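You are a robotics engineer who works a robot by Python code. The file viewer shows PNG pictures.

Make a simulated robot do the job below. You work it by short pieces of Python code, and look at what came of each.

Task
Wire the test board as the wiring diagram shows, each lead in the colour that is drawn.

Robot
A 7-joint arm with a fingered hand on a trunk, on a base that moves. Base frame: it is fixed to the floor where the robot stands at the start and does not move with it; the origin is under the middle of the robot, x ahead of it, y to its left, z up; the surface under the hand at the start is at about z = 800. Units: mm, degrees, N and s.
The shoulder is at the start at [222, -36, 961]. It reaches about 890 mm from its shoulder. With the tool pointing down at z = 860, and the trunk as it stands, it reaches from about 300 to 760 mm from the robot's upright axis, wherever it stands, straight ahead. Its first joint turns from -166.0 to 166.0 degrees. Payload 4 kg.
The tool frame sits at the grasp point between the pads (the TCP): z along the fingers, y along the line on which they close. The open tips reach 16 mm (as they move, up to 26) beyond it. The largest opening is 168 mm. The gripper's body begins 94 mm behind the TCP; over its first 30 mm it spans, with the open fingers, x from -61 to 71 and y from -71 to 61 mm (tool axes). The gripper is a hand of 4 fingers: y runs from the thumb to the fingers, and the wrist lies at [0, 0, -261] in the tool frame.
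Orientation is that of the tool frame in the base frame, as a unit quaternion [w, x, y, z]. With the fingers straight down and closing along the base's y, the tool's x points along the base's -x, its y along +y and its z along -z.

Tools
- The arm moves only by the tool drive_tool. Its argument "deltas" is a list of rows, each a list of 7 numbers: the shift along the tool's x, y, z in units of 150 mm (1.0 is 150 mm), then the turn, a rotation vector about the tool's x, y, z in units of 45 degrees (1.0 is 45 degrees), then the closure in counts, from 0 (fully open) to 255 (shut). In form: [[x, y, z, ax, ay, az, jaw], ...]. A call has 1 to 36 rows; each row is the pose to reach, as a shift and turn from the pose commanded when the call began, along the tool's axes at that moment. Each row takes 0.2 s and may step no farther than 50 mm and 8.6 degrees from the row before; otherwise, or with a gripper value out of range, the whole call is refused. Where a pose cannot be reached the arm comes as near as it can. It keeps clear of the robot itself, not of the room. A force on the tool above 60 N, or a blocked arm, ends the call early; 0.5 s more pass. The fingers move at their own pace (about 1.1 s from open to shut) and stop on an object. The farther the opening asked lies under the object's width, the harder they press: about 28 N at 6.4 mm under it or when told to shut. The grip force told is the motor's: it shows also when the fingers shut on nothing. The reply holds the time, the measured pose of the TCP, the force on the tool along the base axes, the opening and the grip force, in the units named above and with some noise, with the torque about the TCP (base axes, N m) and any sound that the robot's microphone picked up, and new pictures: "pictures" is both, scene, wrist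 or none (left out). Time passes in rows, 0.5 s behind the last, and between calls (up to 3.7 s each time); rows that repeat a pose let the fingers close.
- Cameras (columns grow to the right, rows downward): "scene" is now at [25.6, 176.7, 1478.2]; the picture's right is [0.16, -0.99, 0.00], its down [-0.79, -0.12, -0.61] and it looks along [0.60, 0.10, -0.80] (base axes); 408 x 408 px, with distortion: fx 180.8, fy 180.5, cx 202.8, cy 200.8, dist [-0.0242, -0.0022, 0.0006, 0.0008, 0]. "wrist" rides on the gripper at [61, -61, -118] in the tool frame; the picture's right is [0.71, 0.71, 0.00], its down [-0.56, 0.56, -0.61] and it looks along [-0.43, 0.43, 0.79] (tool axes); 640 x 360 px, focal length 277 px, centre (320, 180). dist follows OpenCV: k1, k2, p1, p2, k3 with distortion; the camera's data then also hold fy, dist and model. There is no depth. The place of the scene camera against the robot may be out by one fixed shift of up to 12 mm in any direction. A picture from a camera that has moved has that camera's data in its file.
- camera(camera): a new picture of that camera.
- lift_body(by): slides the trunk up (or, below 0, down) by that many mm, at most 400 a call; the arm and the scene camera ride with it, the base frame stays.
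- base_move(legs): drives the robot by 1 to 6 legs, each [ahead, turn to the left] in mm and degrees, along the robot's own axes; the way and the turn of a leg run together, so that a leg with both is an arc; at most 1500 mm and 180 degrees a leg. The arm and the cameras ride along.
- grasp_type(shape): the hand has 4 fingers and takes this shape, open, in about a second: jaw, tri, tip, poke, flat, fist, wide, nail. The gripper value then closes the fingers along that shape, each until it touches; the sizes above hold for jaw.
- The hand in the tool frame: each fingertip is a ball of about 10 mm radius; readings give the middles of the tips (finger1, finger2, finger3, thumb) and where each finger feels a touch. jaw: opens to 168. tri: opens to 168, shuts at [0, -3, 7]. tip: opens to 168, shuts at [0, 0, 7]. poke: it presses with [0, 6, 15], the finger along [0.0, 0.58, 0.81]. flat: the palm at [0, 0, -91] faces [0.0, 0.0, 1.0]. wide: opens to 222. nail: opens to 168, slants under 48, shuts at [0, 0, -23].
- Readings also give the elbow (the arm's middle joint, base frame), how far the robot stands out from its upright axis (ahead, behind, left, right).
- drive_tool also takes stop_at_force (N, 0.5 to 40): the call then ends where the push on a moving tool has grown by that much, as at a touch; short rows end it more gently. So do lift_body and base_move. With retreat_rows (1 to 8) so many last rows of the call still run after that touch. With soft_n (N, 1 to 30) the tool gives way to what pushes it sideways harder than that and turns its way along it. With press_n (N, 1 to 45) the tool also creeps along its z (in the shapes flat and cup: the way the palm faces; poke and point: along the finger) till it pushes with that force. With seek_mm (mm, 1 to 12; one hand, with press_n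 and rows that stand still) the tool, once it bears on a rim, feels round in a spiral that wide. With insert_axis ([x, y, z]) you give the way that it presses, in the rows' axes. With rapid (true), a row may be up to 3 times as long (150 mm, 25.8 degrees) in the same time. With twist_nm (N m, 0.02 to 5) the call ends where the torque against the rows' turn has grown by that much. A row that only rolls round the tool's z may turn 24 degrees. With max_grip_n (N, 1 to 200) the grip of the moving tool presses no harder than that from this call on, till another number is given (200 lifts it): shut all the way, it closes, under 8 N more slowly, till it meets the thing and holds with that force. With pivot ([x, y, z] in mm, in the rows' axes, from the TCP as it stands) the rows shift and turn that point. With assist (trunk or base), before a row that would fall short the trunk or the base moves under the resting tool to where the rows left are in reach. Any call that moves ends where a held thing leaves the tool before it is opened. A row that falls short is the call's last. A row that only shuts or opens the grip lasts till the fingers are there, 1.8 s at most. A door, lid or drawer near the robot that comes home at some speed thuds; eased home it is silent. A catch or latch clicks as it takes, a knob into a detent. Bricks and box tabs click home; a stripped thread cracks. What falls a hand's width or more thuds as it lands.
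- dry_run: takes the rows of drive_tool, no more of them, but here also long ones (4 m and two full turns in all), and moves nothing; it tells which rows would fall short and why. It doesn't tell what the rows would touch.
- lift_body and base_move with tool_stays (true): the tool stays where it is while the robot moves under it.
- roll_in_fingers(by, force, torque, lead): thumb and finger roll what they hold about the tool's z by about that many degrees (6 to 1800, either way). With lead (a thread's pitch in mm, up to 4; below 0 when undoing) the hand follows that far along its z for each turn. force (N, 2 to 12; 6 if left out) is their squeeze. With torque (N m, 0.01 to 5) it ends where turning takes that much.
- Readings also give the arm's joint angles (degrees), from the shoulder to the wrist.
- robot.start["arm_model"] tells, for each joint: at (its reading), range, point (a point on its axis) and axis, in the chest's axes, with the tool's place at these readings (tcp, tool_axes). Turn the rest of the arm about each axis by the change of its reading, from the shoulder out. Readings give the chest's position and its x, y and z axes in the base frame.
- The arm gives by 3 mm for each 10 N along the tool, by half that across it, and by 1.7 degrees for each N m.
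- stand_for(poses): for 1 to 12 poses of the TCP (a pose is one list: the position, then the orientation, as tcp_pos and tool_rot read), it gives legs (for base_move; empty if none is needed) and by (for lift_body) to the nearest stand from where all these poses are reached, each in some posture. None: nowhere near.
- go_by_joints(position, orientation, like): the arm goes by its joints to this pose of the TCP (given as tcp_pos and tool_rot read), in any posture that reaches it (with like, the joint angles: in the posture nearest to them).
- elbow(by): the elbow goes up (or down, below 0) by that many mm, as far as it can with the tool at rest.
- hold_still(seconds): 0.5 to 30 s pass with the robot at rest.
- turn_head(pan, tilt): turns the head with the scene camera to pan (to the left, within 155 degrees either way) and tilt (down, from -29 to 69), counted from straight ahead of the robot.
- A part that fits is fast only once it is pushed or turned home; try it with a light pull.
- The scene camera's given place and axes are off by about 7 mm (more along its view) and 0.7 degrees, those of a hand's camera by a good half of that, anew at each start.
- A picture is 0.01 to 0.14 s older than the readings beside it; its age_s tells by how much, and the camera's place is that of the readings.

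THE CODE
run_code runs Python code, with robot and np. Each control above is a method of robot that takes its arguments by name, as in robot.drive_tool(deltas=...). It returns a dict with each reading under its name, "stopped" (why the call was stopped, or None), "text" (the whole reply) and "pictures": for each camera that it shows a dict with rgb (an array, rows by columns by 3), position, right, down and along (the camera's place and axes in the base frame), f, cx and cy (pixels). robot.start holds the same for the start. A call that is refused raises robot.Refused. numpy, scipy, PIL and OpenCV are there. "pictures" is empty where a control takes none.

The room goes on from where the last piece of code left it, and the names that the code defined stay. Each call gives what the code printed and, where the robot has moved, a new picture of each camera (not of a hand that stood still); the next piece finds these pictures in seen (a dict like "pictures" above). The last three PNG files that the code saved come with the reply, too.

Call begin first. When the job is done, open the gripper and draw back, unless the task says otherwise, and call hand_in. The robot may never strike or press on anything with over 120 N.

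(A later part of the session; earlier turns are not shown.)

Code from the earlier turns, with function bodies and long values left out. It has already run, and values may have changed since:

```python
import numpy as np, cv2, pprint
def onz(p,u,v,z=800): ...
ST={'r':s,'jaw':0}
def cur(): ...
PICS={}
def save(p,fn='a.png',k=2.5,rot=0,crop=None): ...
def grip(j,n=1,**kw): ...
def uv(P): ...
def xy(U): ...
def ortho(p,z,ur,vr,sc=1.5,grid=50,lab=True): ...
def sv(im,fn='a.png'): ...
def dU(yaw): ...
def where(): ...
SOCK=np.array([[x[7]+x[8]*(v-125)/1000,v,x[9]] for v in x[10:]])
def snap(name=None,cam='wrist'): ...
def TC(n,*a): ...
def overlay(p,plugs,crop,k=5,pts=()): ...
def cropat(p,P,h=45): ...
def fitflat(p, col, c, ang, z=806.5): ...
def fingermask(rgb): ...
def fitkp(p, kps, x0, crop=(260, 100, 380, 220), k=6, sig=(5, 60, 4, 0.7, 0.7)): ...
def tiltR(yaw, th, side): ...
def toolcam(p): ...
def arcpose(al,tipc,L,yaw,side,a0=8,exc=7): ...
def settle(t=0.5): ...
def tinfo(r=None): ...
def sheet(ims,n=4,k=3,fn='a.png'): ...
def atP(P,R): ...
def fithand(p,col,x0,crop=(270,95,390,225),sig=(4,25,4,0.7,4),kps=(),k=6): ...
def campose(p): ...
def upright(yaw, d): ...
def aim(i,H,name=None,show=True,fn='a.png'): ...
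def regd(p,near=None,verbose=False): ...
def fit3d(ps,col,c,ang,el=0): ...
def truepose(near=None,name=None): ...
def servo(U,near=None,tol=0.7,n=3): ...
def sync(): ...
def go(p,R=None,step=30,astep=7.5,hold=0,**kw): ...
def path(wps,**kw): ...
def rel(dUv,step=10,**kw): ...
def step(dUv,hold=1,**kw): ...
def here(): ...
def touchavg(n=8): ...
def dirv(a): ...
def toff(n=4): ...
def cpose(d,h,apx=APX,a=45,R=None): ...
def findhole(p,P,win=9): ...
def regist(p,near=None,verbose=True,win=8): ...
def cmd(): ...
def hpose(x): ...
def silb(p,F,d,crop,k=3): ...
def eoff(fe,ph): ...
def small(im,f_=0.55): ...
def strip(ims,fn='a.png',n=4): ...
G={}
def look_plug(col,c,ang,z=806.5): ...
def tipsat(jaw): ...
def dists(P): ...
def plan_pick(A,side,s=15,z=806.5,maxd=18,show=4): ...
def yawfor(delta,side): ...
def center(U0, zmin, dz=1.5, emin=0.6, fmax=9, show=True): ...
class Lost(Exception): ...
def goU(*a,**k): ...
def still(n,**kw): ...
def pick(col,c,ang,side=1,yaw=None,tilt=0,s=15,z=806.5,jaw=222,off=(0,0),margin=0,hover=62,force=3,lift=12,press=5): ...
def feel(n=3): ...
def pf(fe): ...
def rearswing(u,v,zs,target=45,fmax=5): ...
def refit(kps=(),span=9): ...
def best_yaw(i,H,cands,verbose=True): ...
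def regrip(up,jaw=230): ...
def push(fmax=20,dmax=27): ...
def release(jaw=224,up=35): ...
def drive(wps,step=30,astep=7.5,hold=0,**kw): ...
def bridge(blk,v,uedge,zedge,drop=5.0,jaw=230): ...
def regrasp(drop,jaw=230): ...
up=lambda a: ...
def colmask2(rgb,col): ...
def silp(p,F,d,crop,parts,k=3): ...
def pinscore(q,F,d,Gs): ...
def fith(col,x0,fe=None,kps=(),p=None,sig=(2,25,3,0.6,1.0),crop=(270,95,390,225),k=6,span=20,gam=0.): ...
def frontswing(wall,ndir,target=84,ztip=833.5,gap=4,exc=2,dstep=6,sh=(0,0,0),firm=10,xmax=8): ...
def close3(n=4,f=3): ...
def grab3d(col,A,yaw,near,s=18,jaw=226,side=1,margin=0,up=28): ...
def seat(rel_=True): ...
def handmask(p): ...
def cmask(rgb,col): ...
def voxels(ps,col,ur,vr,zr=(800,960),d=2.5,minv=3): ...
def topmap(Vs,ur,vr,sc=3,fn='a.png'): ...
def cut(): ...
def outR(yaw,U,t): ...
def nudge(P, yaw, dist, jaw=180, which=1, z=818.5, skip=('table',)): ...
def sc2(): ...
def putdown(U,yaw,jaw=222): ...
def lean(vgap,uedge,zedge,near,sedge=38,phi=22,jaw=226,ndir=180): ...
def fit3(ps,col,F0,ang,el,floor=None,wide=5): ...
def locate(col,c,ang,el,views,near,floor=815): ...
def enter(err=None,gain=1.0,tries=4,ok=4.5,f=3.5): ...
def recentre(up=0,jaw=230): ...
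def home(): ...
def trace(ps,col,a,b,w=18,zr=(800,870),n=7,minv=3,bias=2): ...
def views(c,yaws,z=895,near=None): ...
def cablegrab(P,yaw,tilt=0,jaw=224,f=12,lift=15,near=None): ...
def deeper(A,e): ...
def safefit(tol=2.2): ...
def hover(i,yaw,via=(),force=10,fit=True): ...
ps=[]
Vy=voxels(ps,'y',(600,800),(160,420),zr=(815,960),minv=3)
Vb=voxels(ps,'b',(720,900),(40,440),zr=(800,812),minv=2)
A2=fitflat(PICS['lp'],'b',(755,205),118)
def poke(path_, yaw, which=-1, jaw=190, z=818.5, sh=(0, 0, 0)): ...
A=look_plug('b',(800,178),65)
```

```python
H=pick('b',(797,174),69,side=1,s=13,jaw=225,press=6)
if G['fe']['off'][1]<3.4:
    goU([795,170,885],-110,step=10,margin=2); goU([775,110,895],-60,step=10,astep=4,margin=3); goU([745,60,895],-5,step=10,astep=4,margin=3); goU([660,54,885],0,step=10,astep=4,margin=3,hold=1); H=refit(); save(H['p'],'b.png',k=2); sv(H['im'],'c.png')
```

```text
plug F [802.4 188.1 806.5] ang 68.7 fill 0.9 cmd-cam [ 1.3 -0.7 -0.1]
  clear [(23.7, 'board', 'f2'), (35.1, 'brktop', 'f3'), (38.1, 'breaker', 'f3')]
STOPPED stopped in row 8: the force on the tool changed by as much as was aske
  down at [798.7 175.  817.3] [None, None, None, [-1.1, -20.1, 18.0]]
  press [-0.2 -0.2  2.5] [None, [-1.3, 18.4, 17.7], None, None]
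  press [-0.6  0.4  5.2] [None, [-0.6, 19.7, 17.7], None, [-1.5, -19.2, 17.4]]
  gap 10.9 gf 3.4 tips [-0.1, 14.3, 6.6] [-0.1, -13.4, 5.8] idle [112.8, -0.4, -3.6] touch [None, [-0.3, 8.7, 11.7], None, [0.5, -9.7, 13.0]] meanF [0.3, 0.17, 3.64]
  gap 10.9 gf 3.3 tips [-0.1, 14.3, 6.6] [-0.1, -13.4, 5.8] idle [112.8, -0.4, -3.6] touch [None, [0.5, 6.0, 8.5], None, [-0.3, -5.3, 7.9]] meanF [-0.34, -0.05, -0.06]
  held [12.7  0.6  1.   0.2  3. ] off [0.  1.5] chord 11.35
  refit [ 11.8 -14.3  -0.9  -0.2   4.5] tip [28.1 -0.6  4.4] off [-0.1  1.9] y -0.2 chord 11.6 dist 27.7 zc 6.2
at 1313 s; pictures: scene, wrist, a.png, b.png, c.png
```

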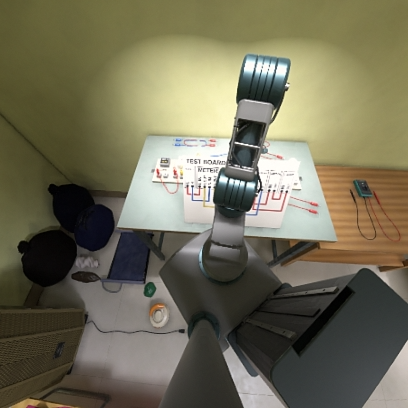

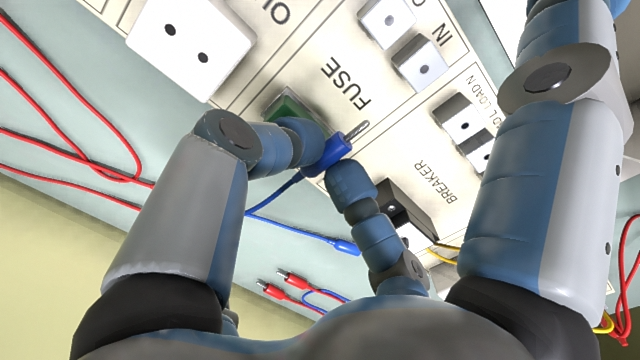

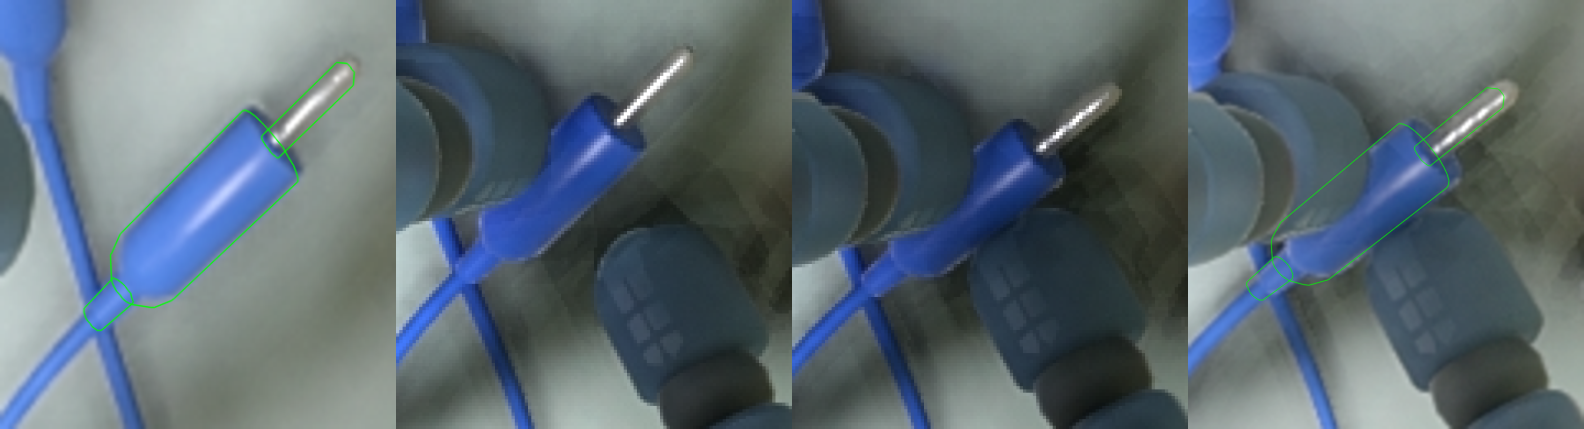

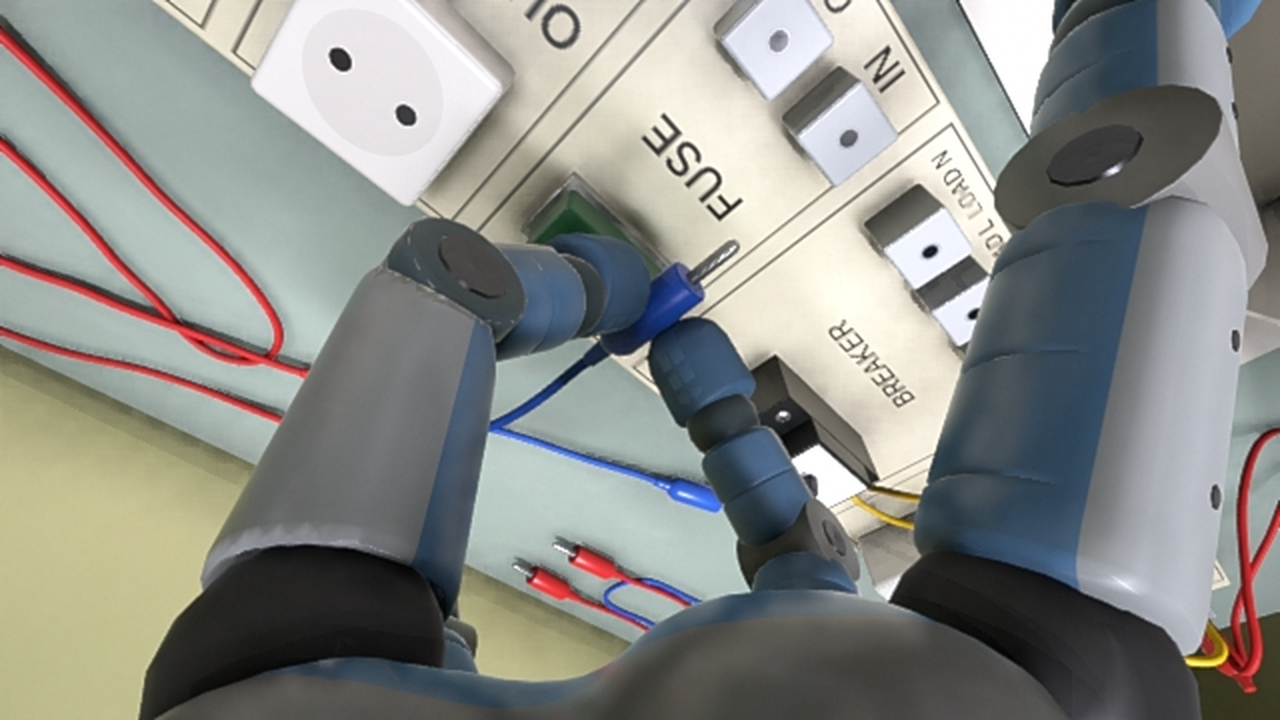

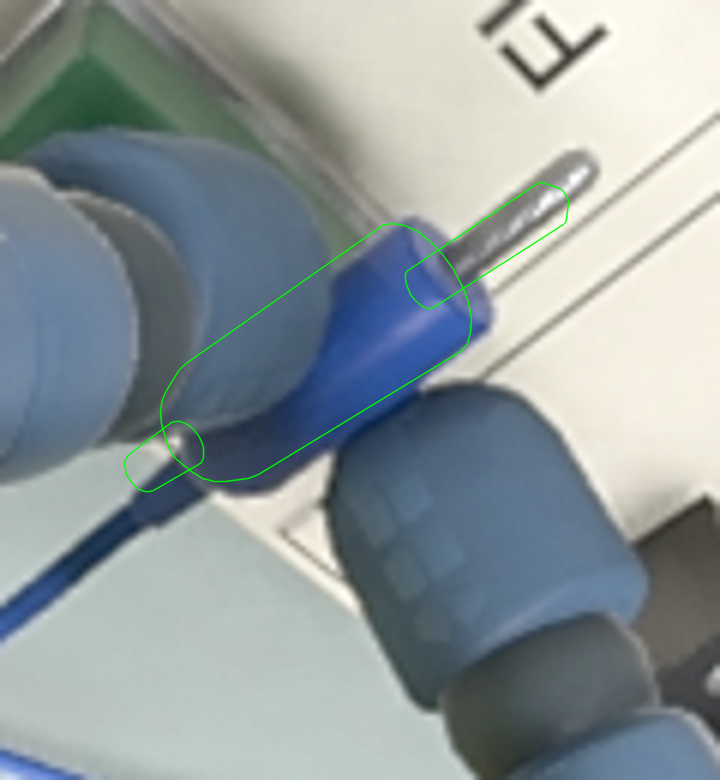

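```python
p=H['p']; PICS['b0']=p; f_=cv2.GaussianBlur(p['rgb'].astype(np.float32),(0,0),0.5)
for nm,(a,b) in dict(bright=(400,310),gloss=(380,350),dark=(240,460),relief=(165,500),front=(430,235),edge=(475,320),thumb=(250,250),thumb2=(150,160),thumb3=(280,340),fing=(480,470),fing2=(380,500),fing3=(380,420),table=(200,620)).items():
    c=f_[int(95+b/6),int(270+a/6)]; print(nm,c.round(),round(float((c[2]-c[1])/(c[2]+10)),2),round(float((c[2]-c[1])/(c[2]-c[0]+4)),2))
R_,G_,B_=[f_[95:225,270:390,i] for i in range(3)]
f1=(B_-G_)/(B_+10); f2=(B_-G_)/(np.abs(B_-R_)+4); f3=(B_-2*G_+R_)/(B_+15)
sv(np.hstack([up(np.clip(f1*500,0,255)),up(np.clip(f2*280,0,255)),up(np.clip(f3*700,0,255))]),'a.png')
```

```text
bright [ 33.  61. 138.] 0.52 0.71
gloss [ 47.  70. 141.] 0.47 0.72
dark [27. 37. 55.] 0.28 0.56
relief [26. 38. 60.] 0.32 0.58
front [ 94.  98. 128.] 0.22 0.79
edge [ 57.  77. 143.] 0.43 0.73
thumb [ 61.  80. 102.] 0.2 0.49
thumb2 [ 64.  86. 109.] 0.19 0.47
thumb3 [48. 66. 87.] 0.22 0.49
fing [ 55.  77. 102.] 0.22 0.49
fing2 [46. 64. 78.] 0.16 0.39
fing3 [ 9. 22. 47.] 0.43 0.58
table [160. 174. 169.] -0.03 -0.37
at 1313 s; pictures: a.png
```

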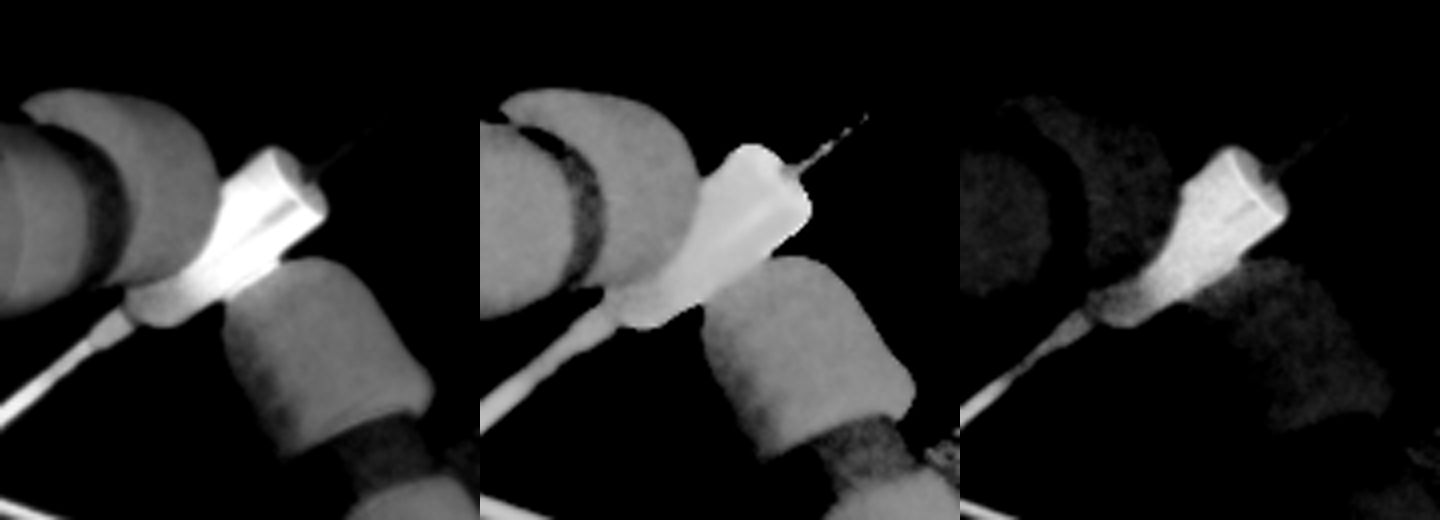

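```python
_cm2=colmask2
def colmask2(rgb,col):
    if col!='b': return _cm2(rgb,col)
    f_=cv2.GaussianBlur(rgb.astype(np.float32),(0,0),0.5); R_,G_,B_=f_[...,0],f_[...,1],f_[...,2]
    f1=(B_-G_)/(B_+10); f3=(B_-2*G_+R_)/(B_+15)
    return np.clip((f1-0.09)/0.09,0,1)*(0.3+0.7*np.clip((f3-0.06)/0.08,0,1))
H=fith('b',[13,-3,0,0,3],feel(2),span=12); print(H['x']); G['H']=H; sv(H['im'],'c.png')
lean(54,667,838,10,phi=20)
A=locate('b',(638,54,830),180,25,[((645,54,875),0),((650,50,885),-45),((650,58,885),-90)],10); strip(G['ims'])
```

```text
[14.5 -7.1 -0.6  0.3  3.2]
  lean shift [-0.5 -1.7  0. ] z 841.8 [0.3, 0.0, 0.3, 0.4, 1.5] off [-1.7  2.3] y 0.5 chord 8.6 dist 25.8 zc 5.3
  F [629.7  61.3 829.9] ang 168.1 el 21.8 tip [615.2  64.4 824. ] relief [666.1  53.7 844.7]
at 1327 s; pictures: scene, wrist, c.png, b.png, a.png
```

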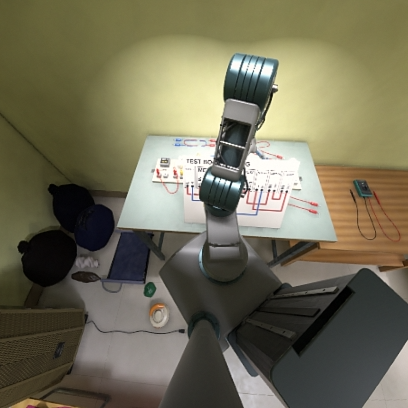

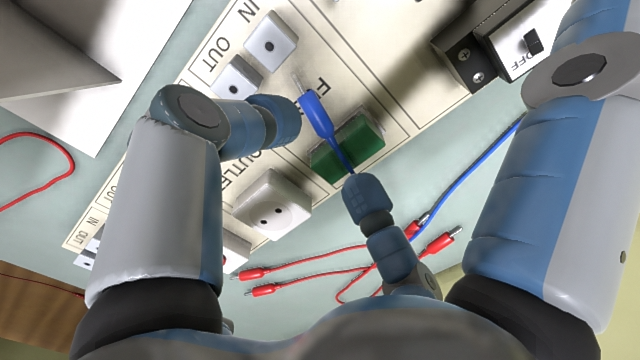

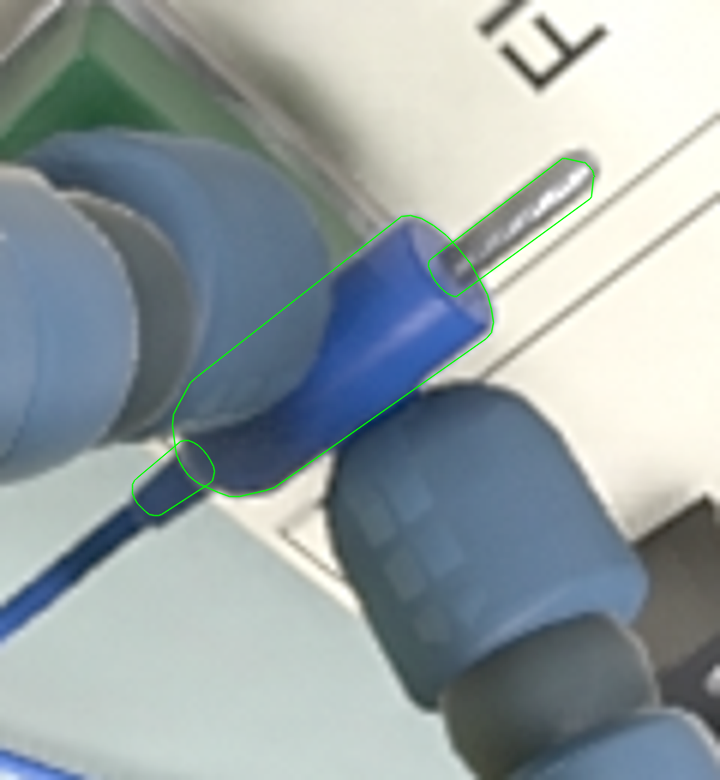

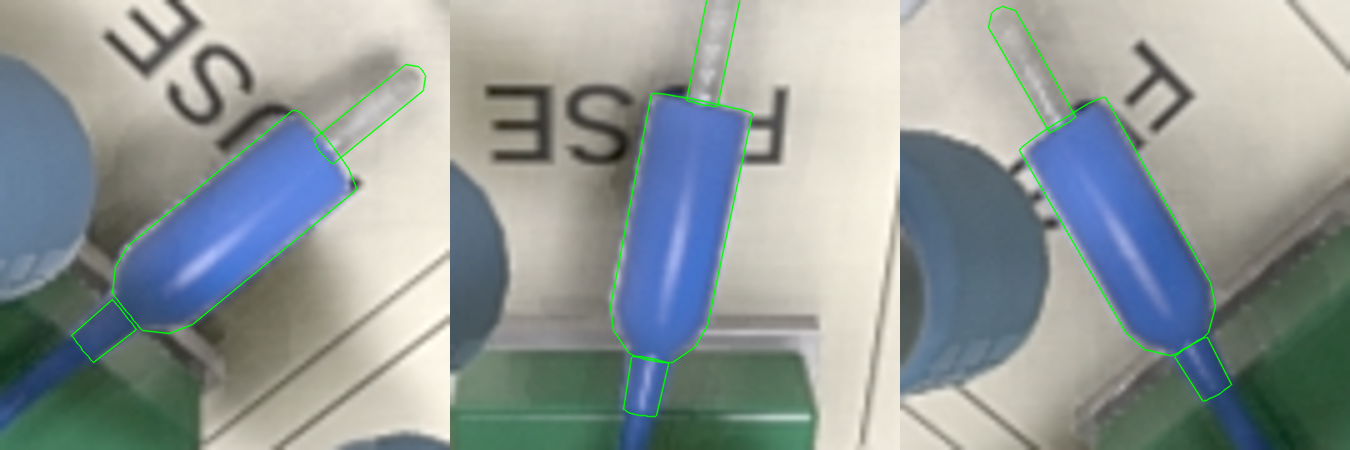

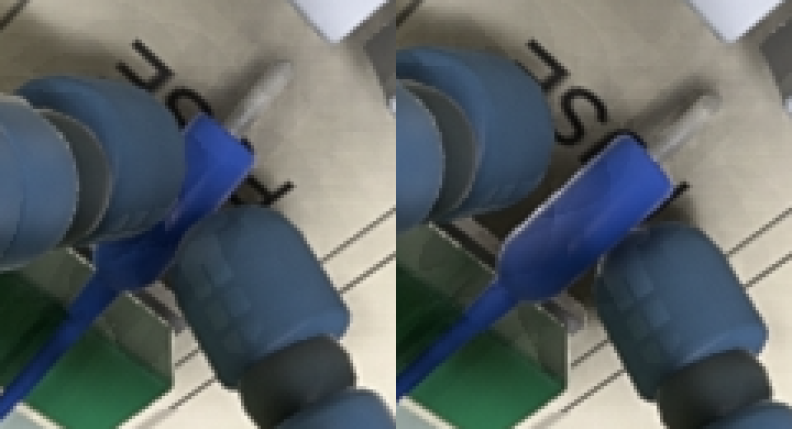

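```python
def eok(H,fe=None): return abs(H['x'][4])<1.9
def regrab(H,jaw=229):
    # the plug still rests on its supports: open, move by the felt offset, close
    fe=feel(3); R=cmd()[1]; ph=np.radians(H['x'][1]); n=np.array([-np.sin(ph),0,np.cos(ph)]); e=0.5*(eoff(fe,H['x'][1])+H['x'][4])+0.5
    ST['blend']=False; grip(jaw,n=1); rel(uv(R@(e*n)),step=3,hold=1); im0=cut(); close3(); ST['blend']=True
    x=H['x'].copy(); x[4]=0; G['H']=dict(x=x); H=refit(span=8); strip([im0,H['im']]); return H
H=grab3d('b',deeper(A,0.8),A['ang']-180,10,s=18)
if not eok(H): H=regrab(H)
if eok(H):
    rel([0,0,22],step=6,hold=1); H=refit()
    H=frontswing((SOCK[10,0]+11.2,SOCK[10,1]-2),180,target=85,ztip=831,gap=4); where()
    best_yaw(4,H,[-110,-100,-80,-70,40,50,60,70,80,100,110]);
```

```text
clear [(4.7, 'fuse', 'f1'), (10.7, 'board', 'f1'), (20.4, 'outlet', 'f3')]
  shift [ 0.  -1.4  0. ]
  grabbed off [-1.   2.3] y -0.1 chord 12.0 dist 25.4 zc 6.8 [18.6 26.6 -1.   0.5  2.6]
  refit [18.9 24.6  2.5  0.6 -2.2] tip [32.6  2.2 19.4] off [-0.4 -0.5] y -0.3 chord 12.1 dist 28.2 zc 6.7
at 1341 s; pictures: scene, wrist, a.png
```

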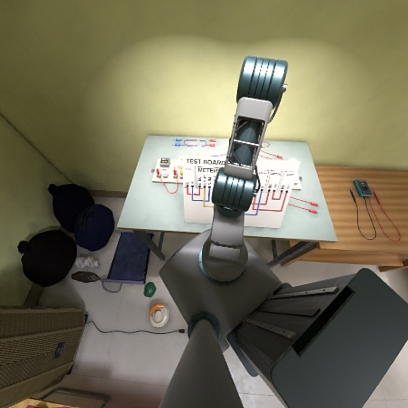

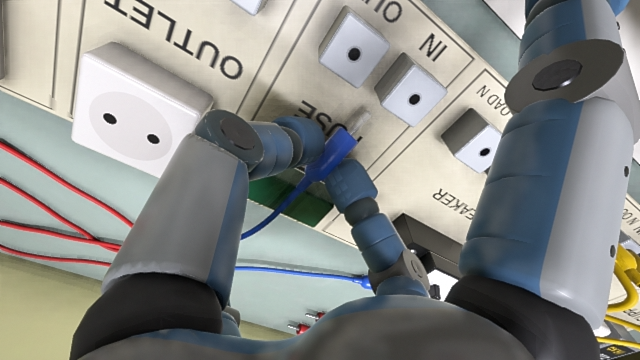

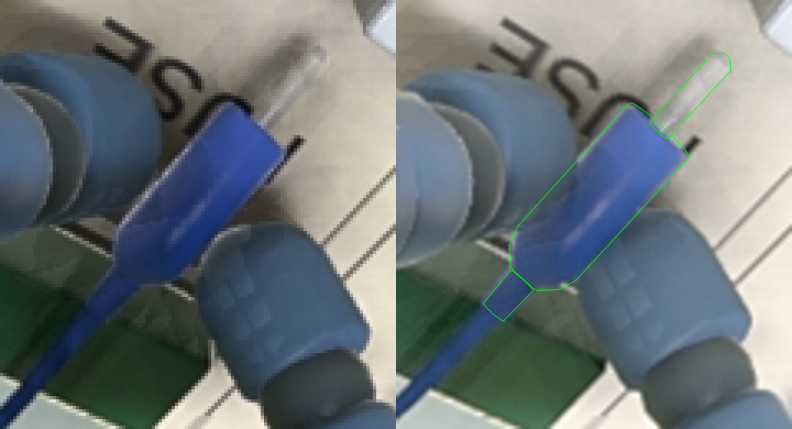

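```python
def eok(H): 
    fe=feel(3); e=0.65*eoff(fe,H['x'][1])+0.35*H['x'][4]; return -2.3<e<1.3
rel([0,0,22],step=6,hold=1); H=refit()
H=frontswing((SOCK[10,0]+11.2,SOCK[10,1]-2),180,target=85,ztip=831,gap=4); where()
best_yaw(4,H,[-110,-100,-80,-70,40,50,60,70,80,100,110]);
```

```text
refit [19.1 20.3  1.1  0.7 -1.7] tip [33.5  1.4 17.5] off [-0.3 -0.6] y 0.1 chord 12.3 dist 28.2 zc 6.7
  swing a26+0:17 s19 e-2 F0.2 | a32+0:25 s18 e-1 F1.8 | a38+0:33 s18 e-2 F1.0 | a44+0:36 s18 e-1 F0.7 | a50+0:47 s18 e-1 F0.5 | a56+0:52 s17 e-1 F0.8 | a62+0:59 s17 e-1 F0.3 | a68+0:66 s17 e-1 F0.9 | a74+0:72 s17 e-0 F0.5 | a80+0:79 s16 e-0 F0.4 | a84+0:81 s16 e-0 F1.2 | a85+0:81 s16 e-0 F0.3 | a85+1:84 s16 e-0 F0.8
  refit [16.4 81.9 -0.6  1.   0.1] tip [ 4.5  0.6 39. ] off [ 0.1 -0.5] y 1.0 chord 11.6 dist 24.9 zc 6.5
t 1367.2 U [612.4  68.7 889.3] yaw 0.0 zaxis [  0.2  -0.  -57.3] F [-0.3 -0.1 -0.5] gap 8.2 gf 10.0 J [46.1, 5.0, 8.8, 134.7, 0.0, 36.3, -101.9] trunk 0.0 [(31.6, 'card', 'cam'), (32.1, 'socks', 'f1')]
   (-110, (15.6, 'plugs', 'f1'), 20, np.float64(0.1))
   (-100, (3.2, 'plugs', 'f2'), 11, np.float64(0.2))
   (-80, (3.0, 'plugs', 'f2'), -6, np.float64(0.5))
   (-70, (15.3, 'plugs', 'f1'), -14, np.float64(0.0))
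   (40, (-8.5, 'gusL', 'f0'), -107, np.float64(0.5))
   (50, (-7.9, 'gusL', 'f0'), -117, np.float64(0.5))
   (60, (8.8, 'gusL', 'f0'), -126, np.float64(0.0))
   (70, (13.7, 'plugs', 'f0'), -134, np.float64(0.2))
   (80, (0.8, 'plugs', 'f0'), -142, np.float64(0.0))
   (100, (4.0, 'plugs', 'f0'), -158, np.float64(0.4))
   (110, (14.5, 'brktop', 'f0'), -165, np.float64(0.3))
at 1367 s; pictures: scene, wrist, a.png
```

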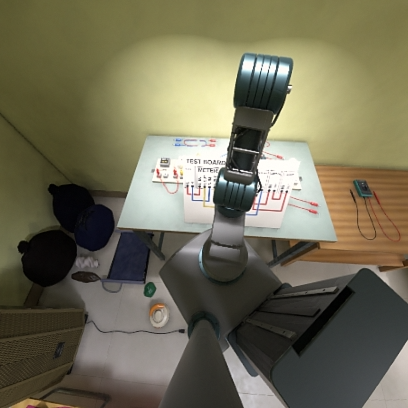

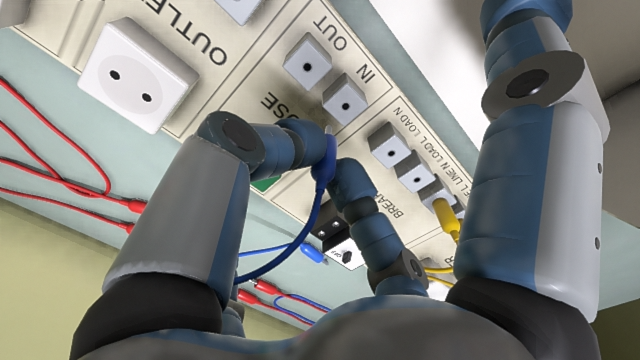

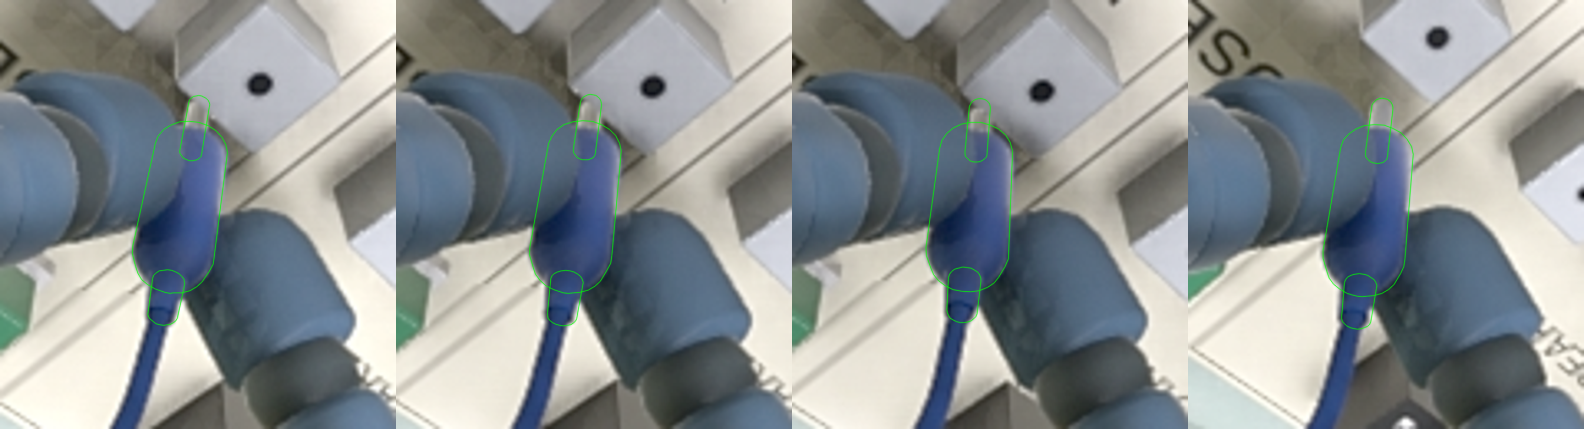

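```python
err=hover(4,-70,via=[([650,70,970],0),([690,170,1000],-35),([660,290,990],-70),([604,304,950],-70)]); where(); save(snap(),'b.png',k=2)
```

```text
holes [(4, [1.7, -0.6])]
  tip - hole [ 0.6  0.1 13.8] plug dir [ -0.1   0.  -57.3]
  holes []
  tip - hole [-1.1  0.9  4.3] plug dir [ -0.1  -0.1 -57.3]
  x [16.5 81.6 -0.6  0.7  0.2]
t 1383.5 U [596.4 307.  884. ] yaw -70.2 zaxis [  3.4  -7.7 -56.7] F [-0.3  0.   0.4] gap 8.1 gf 10.1 J [4.5, 10.9, 12.2, 132.6, 10.3, 34.8, -2.0] trunk 0.0 [(16.1, 'plugs', 'f1'), (25.6, 'socks', 'f0')]
at 1384 s; pictures: scene, wrist, a.png, b.png
```

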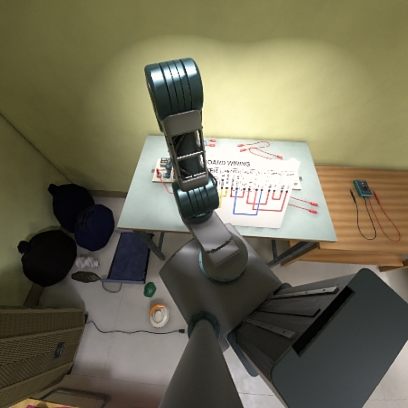

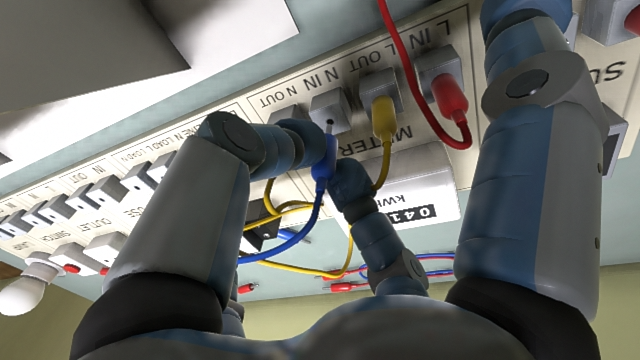

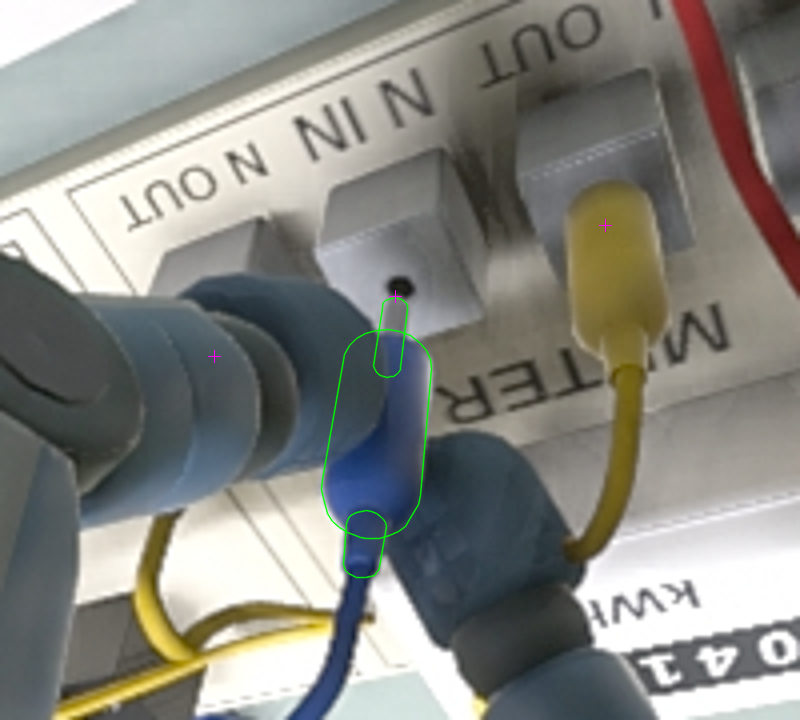

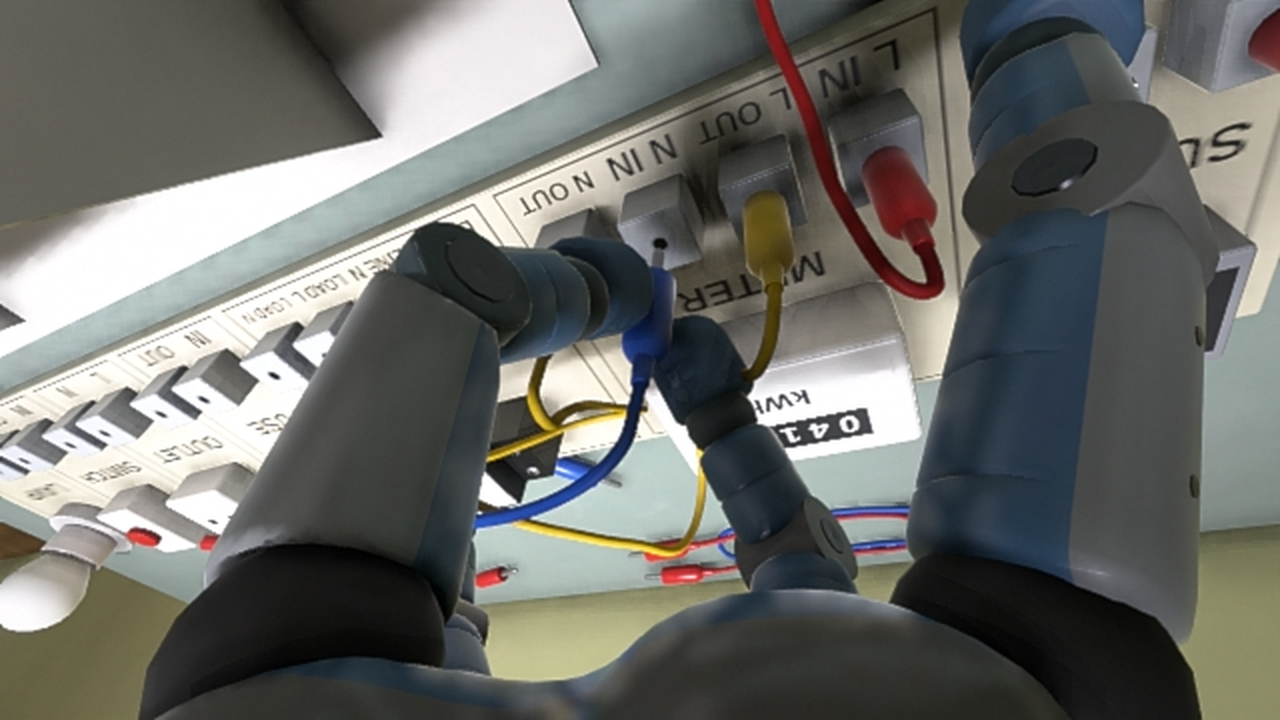

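```python
def aim(i,H,name=None,show=True,fn='a.png'):
    p=snap(name); off=regist(p,i)
    if off is None or np.linalg.norm(off)>3: off=G.get('off') if G.get('offi')==i else np.zeros(3); print('  using last offset',off)
    G['off'],G['offi']=off,i
    t,R=campose(p); tip=uv(t+R@H['tip'])+off; err=tip-SOCK[i]; print('  tip - hole',err,'plug dir',uv(R@H['d'])*57.3)
    if show:
        q=dict(p); q['position']=p['position']+xy(off); t2=t+xy(off)
        sv(overlay(q,[(t2+R@H['F'],R@H['d'])],(250,70,410,210),k=4,pts=[xy(SOCK[j]) for j in range(18) if abs(j-i)<3]),fn)
    return err
G['off'],G['offi']=np.array([1.6,-0.6,0]),4
d=enter(err=[0.4,0.3,4.5],tries=3)
if d>=4.5: print(home())
```

```text
STOPPED stopped in row 16: the force on the tool changed by as much as was ask
  depth 4.7 F [-0.1 -0.4  0.2] off [ 0.  -0.6] y 0.8 chord 12.6 dist 25.4 zc 6.8
  holes []
  using last offset [ 1.6 -0.6  0. ]
  tip - hole [ 1.8 -0.5 -6.1] plug dir [  0.   -0.  -57.3]
  push (cmd depth, depth, Fz, Fside) [(6.7, 6.1, 4.6, 0.8), (8.7, 9.4, 3.3, 0.6), (10.7, 10.6, 4.9, 0.4), (12.7, 10.6, 6.5, 0.3), (14.7, 12.5, 8.4, 0.8), (16.7, 12.0, 11.0, 0.8), (18.7, 16.2, 9.4, 1.0), (20.7, 17.6, 10.1, 1.1), (22.7, 17.9, 12.8, 1.7), (24.7, 17.4, 20.1, 1.3)]
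  touch [None, [-0.4, 6.9, 6.1], None, [-0.9, -4.9, 5.4]]
t 1401.4 U [596.8 305.9 894.2] yaw -70.2 zaxis [  3.5  -7.6 -56.7] F [-0.1  0.8 -0.6] gap 36.9 gf 0.0 J [4.6, 10.8, 10.3, 132.2, 10.5, 37.0, -2.5] trunk 0.0 [(14.9, 'plugs', 'f1'), (25.8, 'card', 'cam')]
True
at 1401 s; pictures: scene, wrist, a.png, b.png
```

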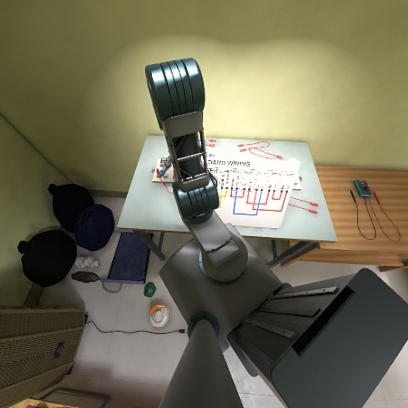

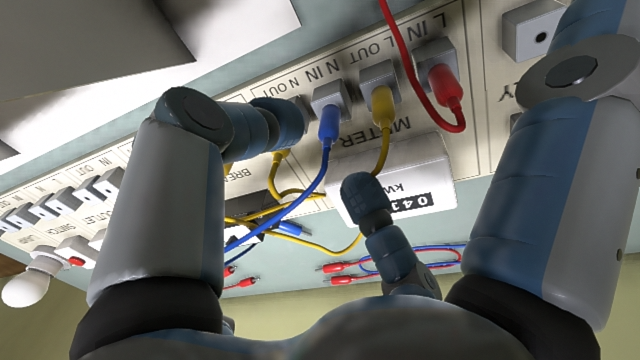

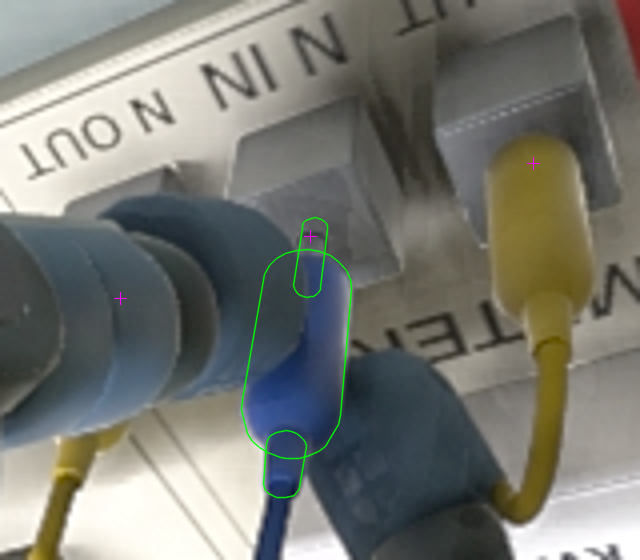

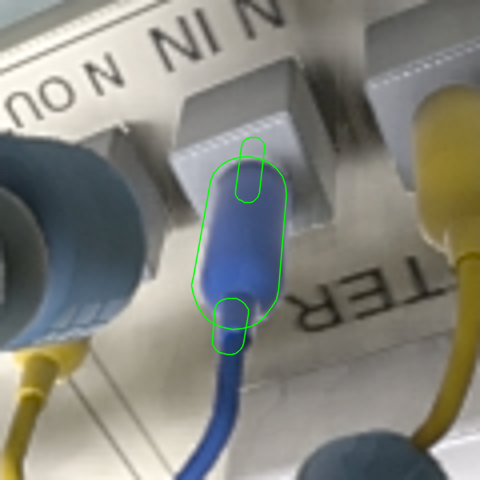

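```python
goU([610,306,975],-70,step=12,margin=5); grip(165,max_grip_n=200); ps=[]
for U,y in [((700,230,1000),-70),((745,180,950),-45),((750,170,940),-100),((750,170,940),-150),((745,170,945),5)]:
    goU(U,y,step=25,hold=1); ps.append(snap())
sv(np.vstack([np.hstack([p['rgb'] for p in ps[:2]]),np.hstack([p['rgb'] for p in ps[2:4]])]),'a.png')
Vb=voxels(ps,'b',(620,830),(60,320),zr=(800,950),d=2,minv=3); topmap([(Vb,(0,60,220))],(560,860),(30,400),sc=2.5,fn='b.png')
```

```text
at 1415 s; pictures: scene, wrist, a.png, b.png
```

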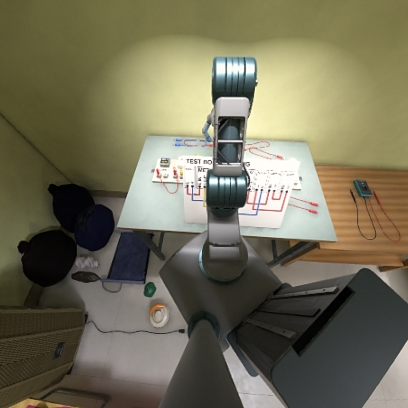

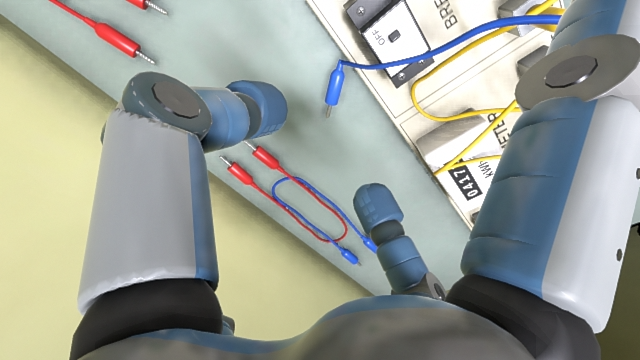

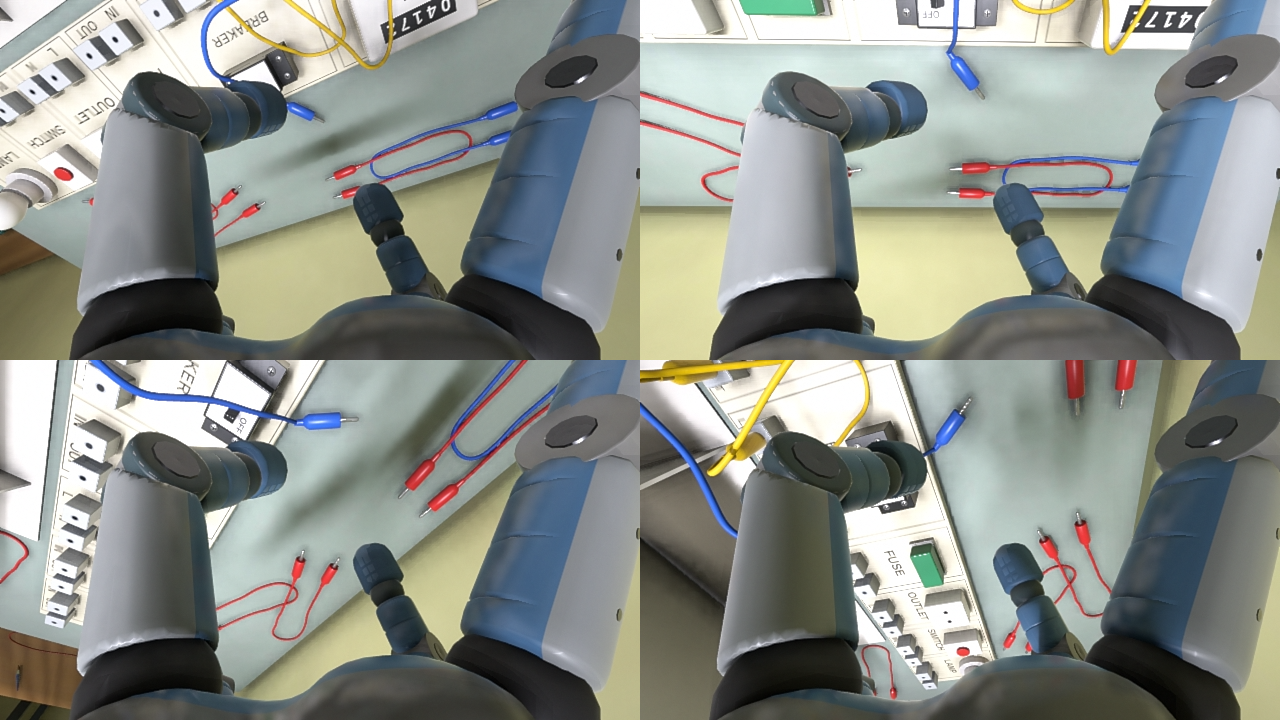

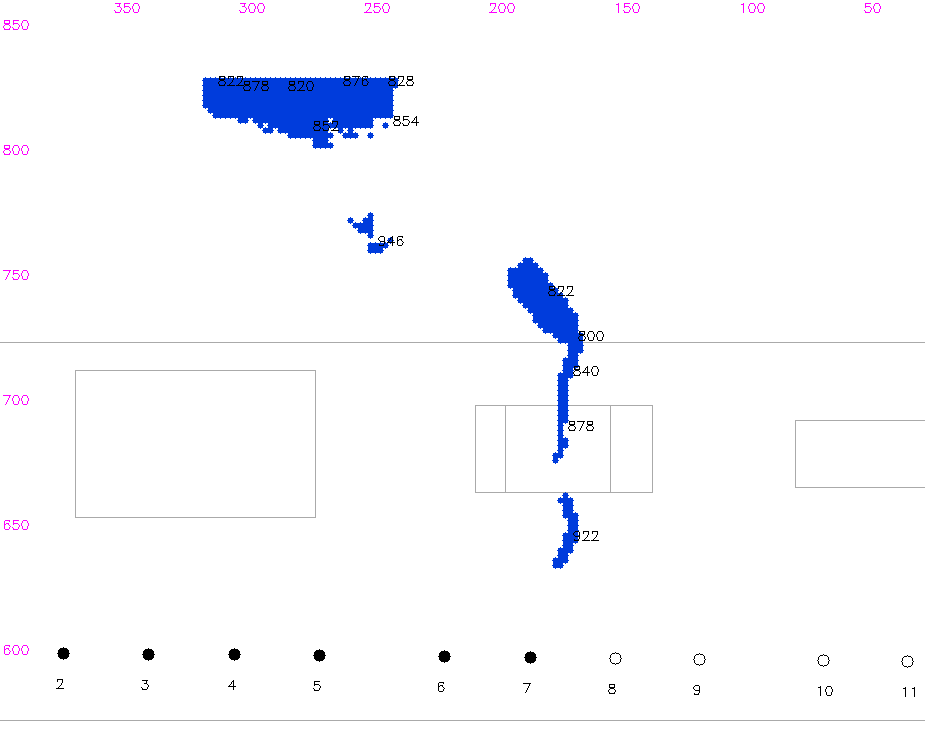

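```python
T_=trace(ps,'b',(635,177),(690,175),w=14,zr=(860,950),n=8)
```

```text
[636.  177.2 928.8] [0.7 1.2 2.9] 45
   [642.2 172.2 923.8] [0.6 1.2 2.6] 43
   [651.  171.  917.5] [0.6 0.9 2.6] 36
   [658.5 173.5 908.8] [1.1 1.1 3.1] 66
   [682.2 176.  882.5] [1.  0.9 3.8] 76
   [689.8 176.  871.2] [0.8 1.  3. ] 47
at 1415 s; pictures: none, as the robot has not moved
```

```python
goU([690,172,985],0,step=25); cablegrab((655,172.5,912),0,lift=20,near=8,jaw=218)
goU([690,185,975],5,step=10,margin=4); goU([715,215,1000],15,step=10,astep=4,margin=4,hold=2); save(snap(),'b.png',k=1.6); sv(cv2.resize(snap(cam='scene')['rgb'][90:200,150:290],None,fx=5,fy=5,interpolation=cv2.INTER_CUBIC),'c.png')
```

```text
clear [(34.7, 'brktop', 'f1'), (46.6, 'gusL', 'f0')] [(33.7, 'brktop', 'f1'), (40.7, 'plugs', 'f0')]
  gap 0.1 gf 11.9 tips [0.1, 10.1, 9.9] [-0.3, -8.4, 9.9] idle [96.4, 0.4, 5.5] touch None meanF None
at 1429 s; pictures: scene, wrist, a.png, b.png, c.png
```

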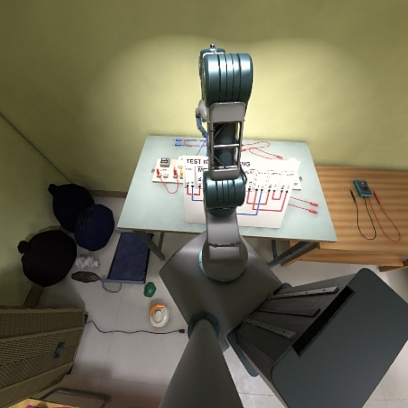

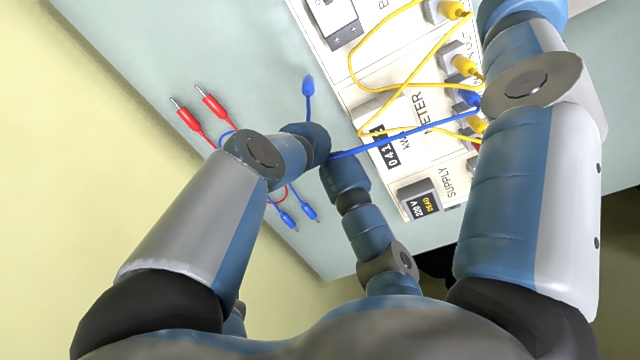

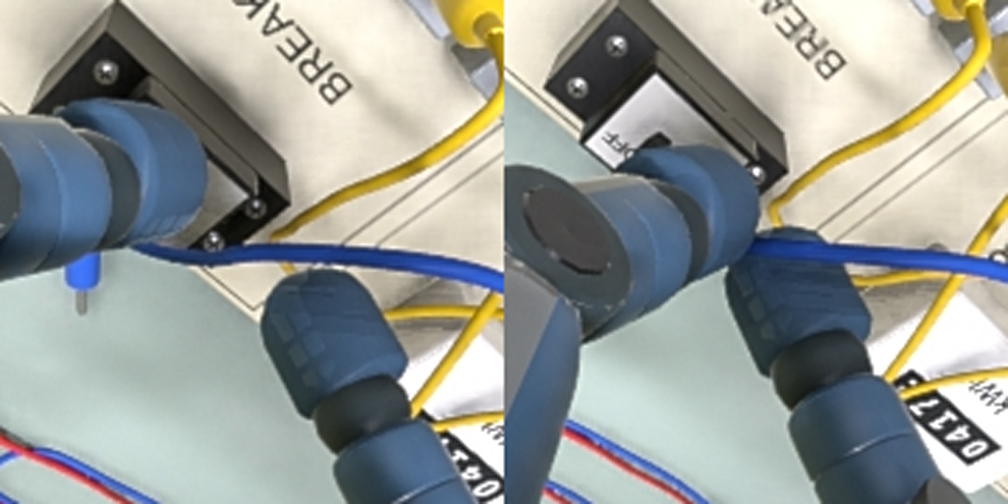

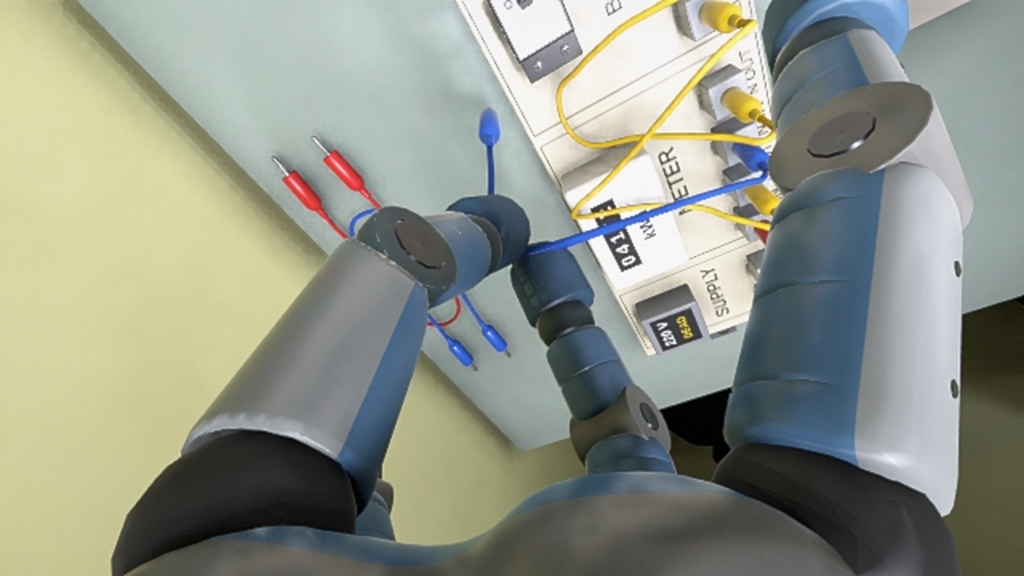

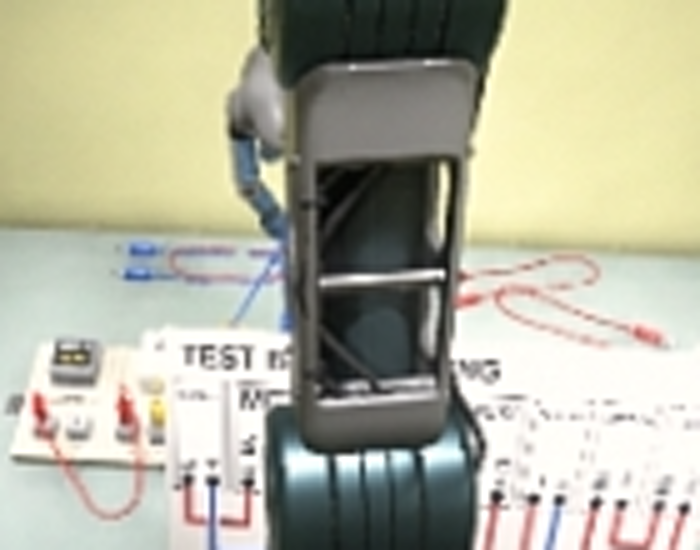

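```python
print(ST['r']['force']); p1=snap()
goU([733,270,987],25,step=10,astep=4,margin=4); goU([745,345,980],40,step=10,astep=4,margin=4,hold=4); print(ST['r']['mean force']); p2=snap(); save(p2,'a.png',k=1.6)
for z in (830,850,870): print(z,uv(onz(p1,306,87,z)))
```

```text
[-2.5, 0.9, -2.0]
[-0.37, -0.28, -0.18]
830 [738.3 224.6 830. ]
850 [733.8 218.8 850. ]
870 [729.4 213.1 870. ]
at 1434 s; pictures: scene, wrist, a.png
```

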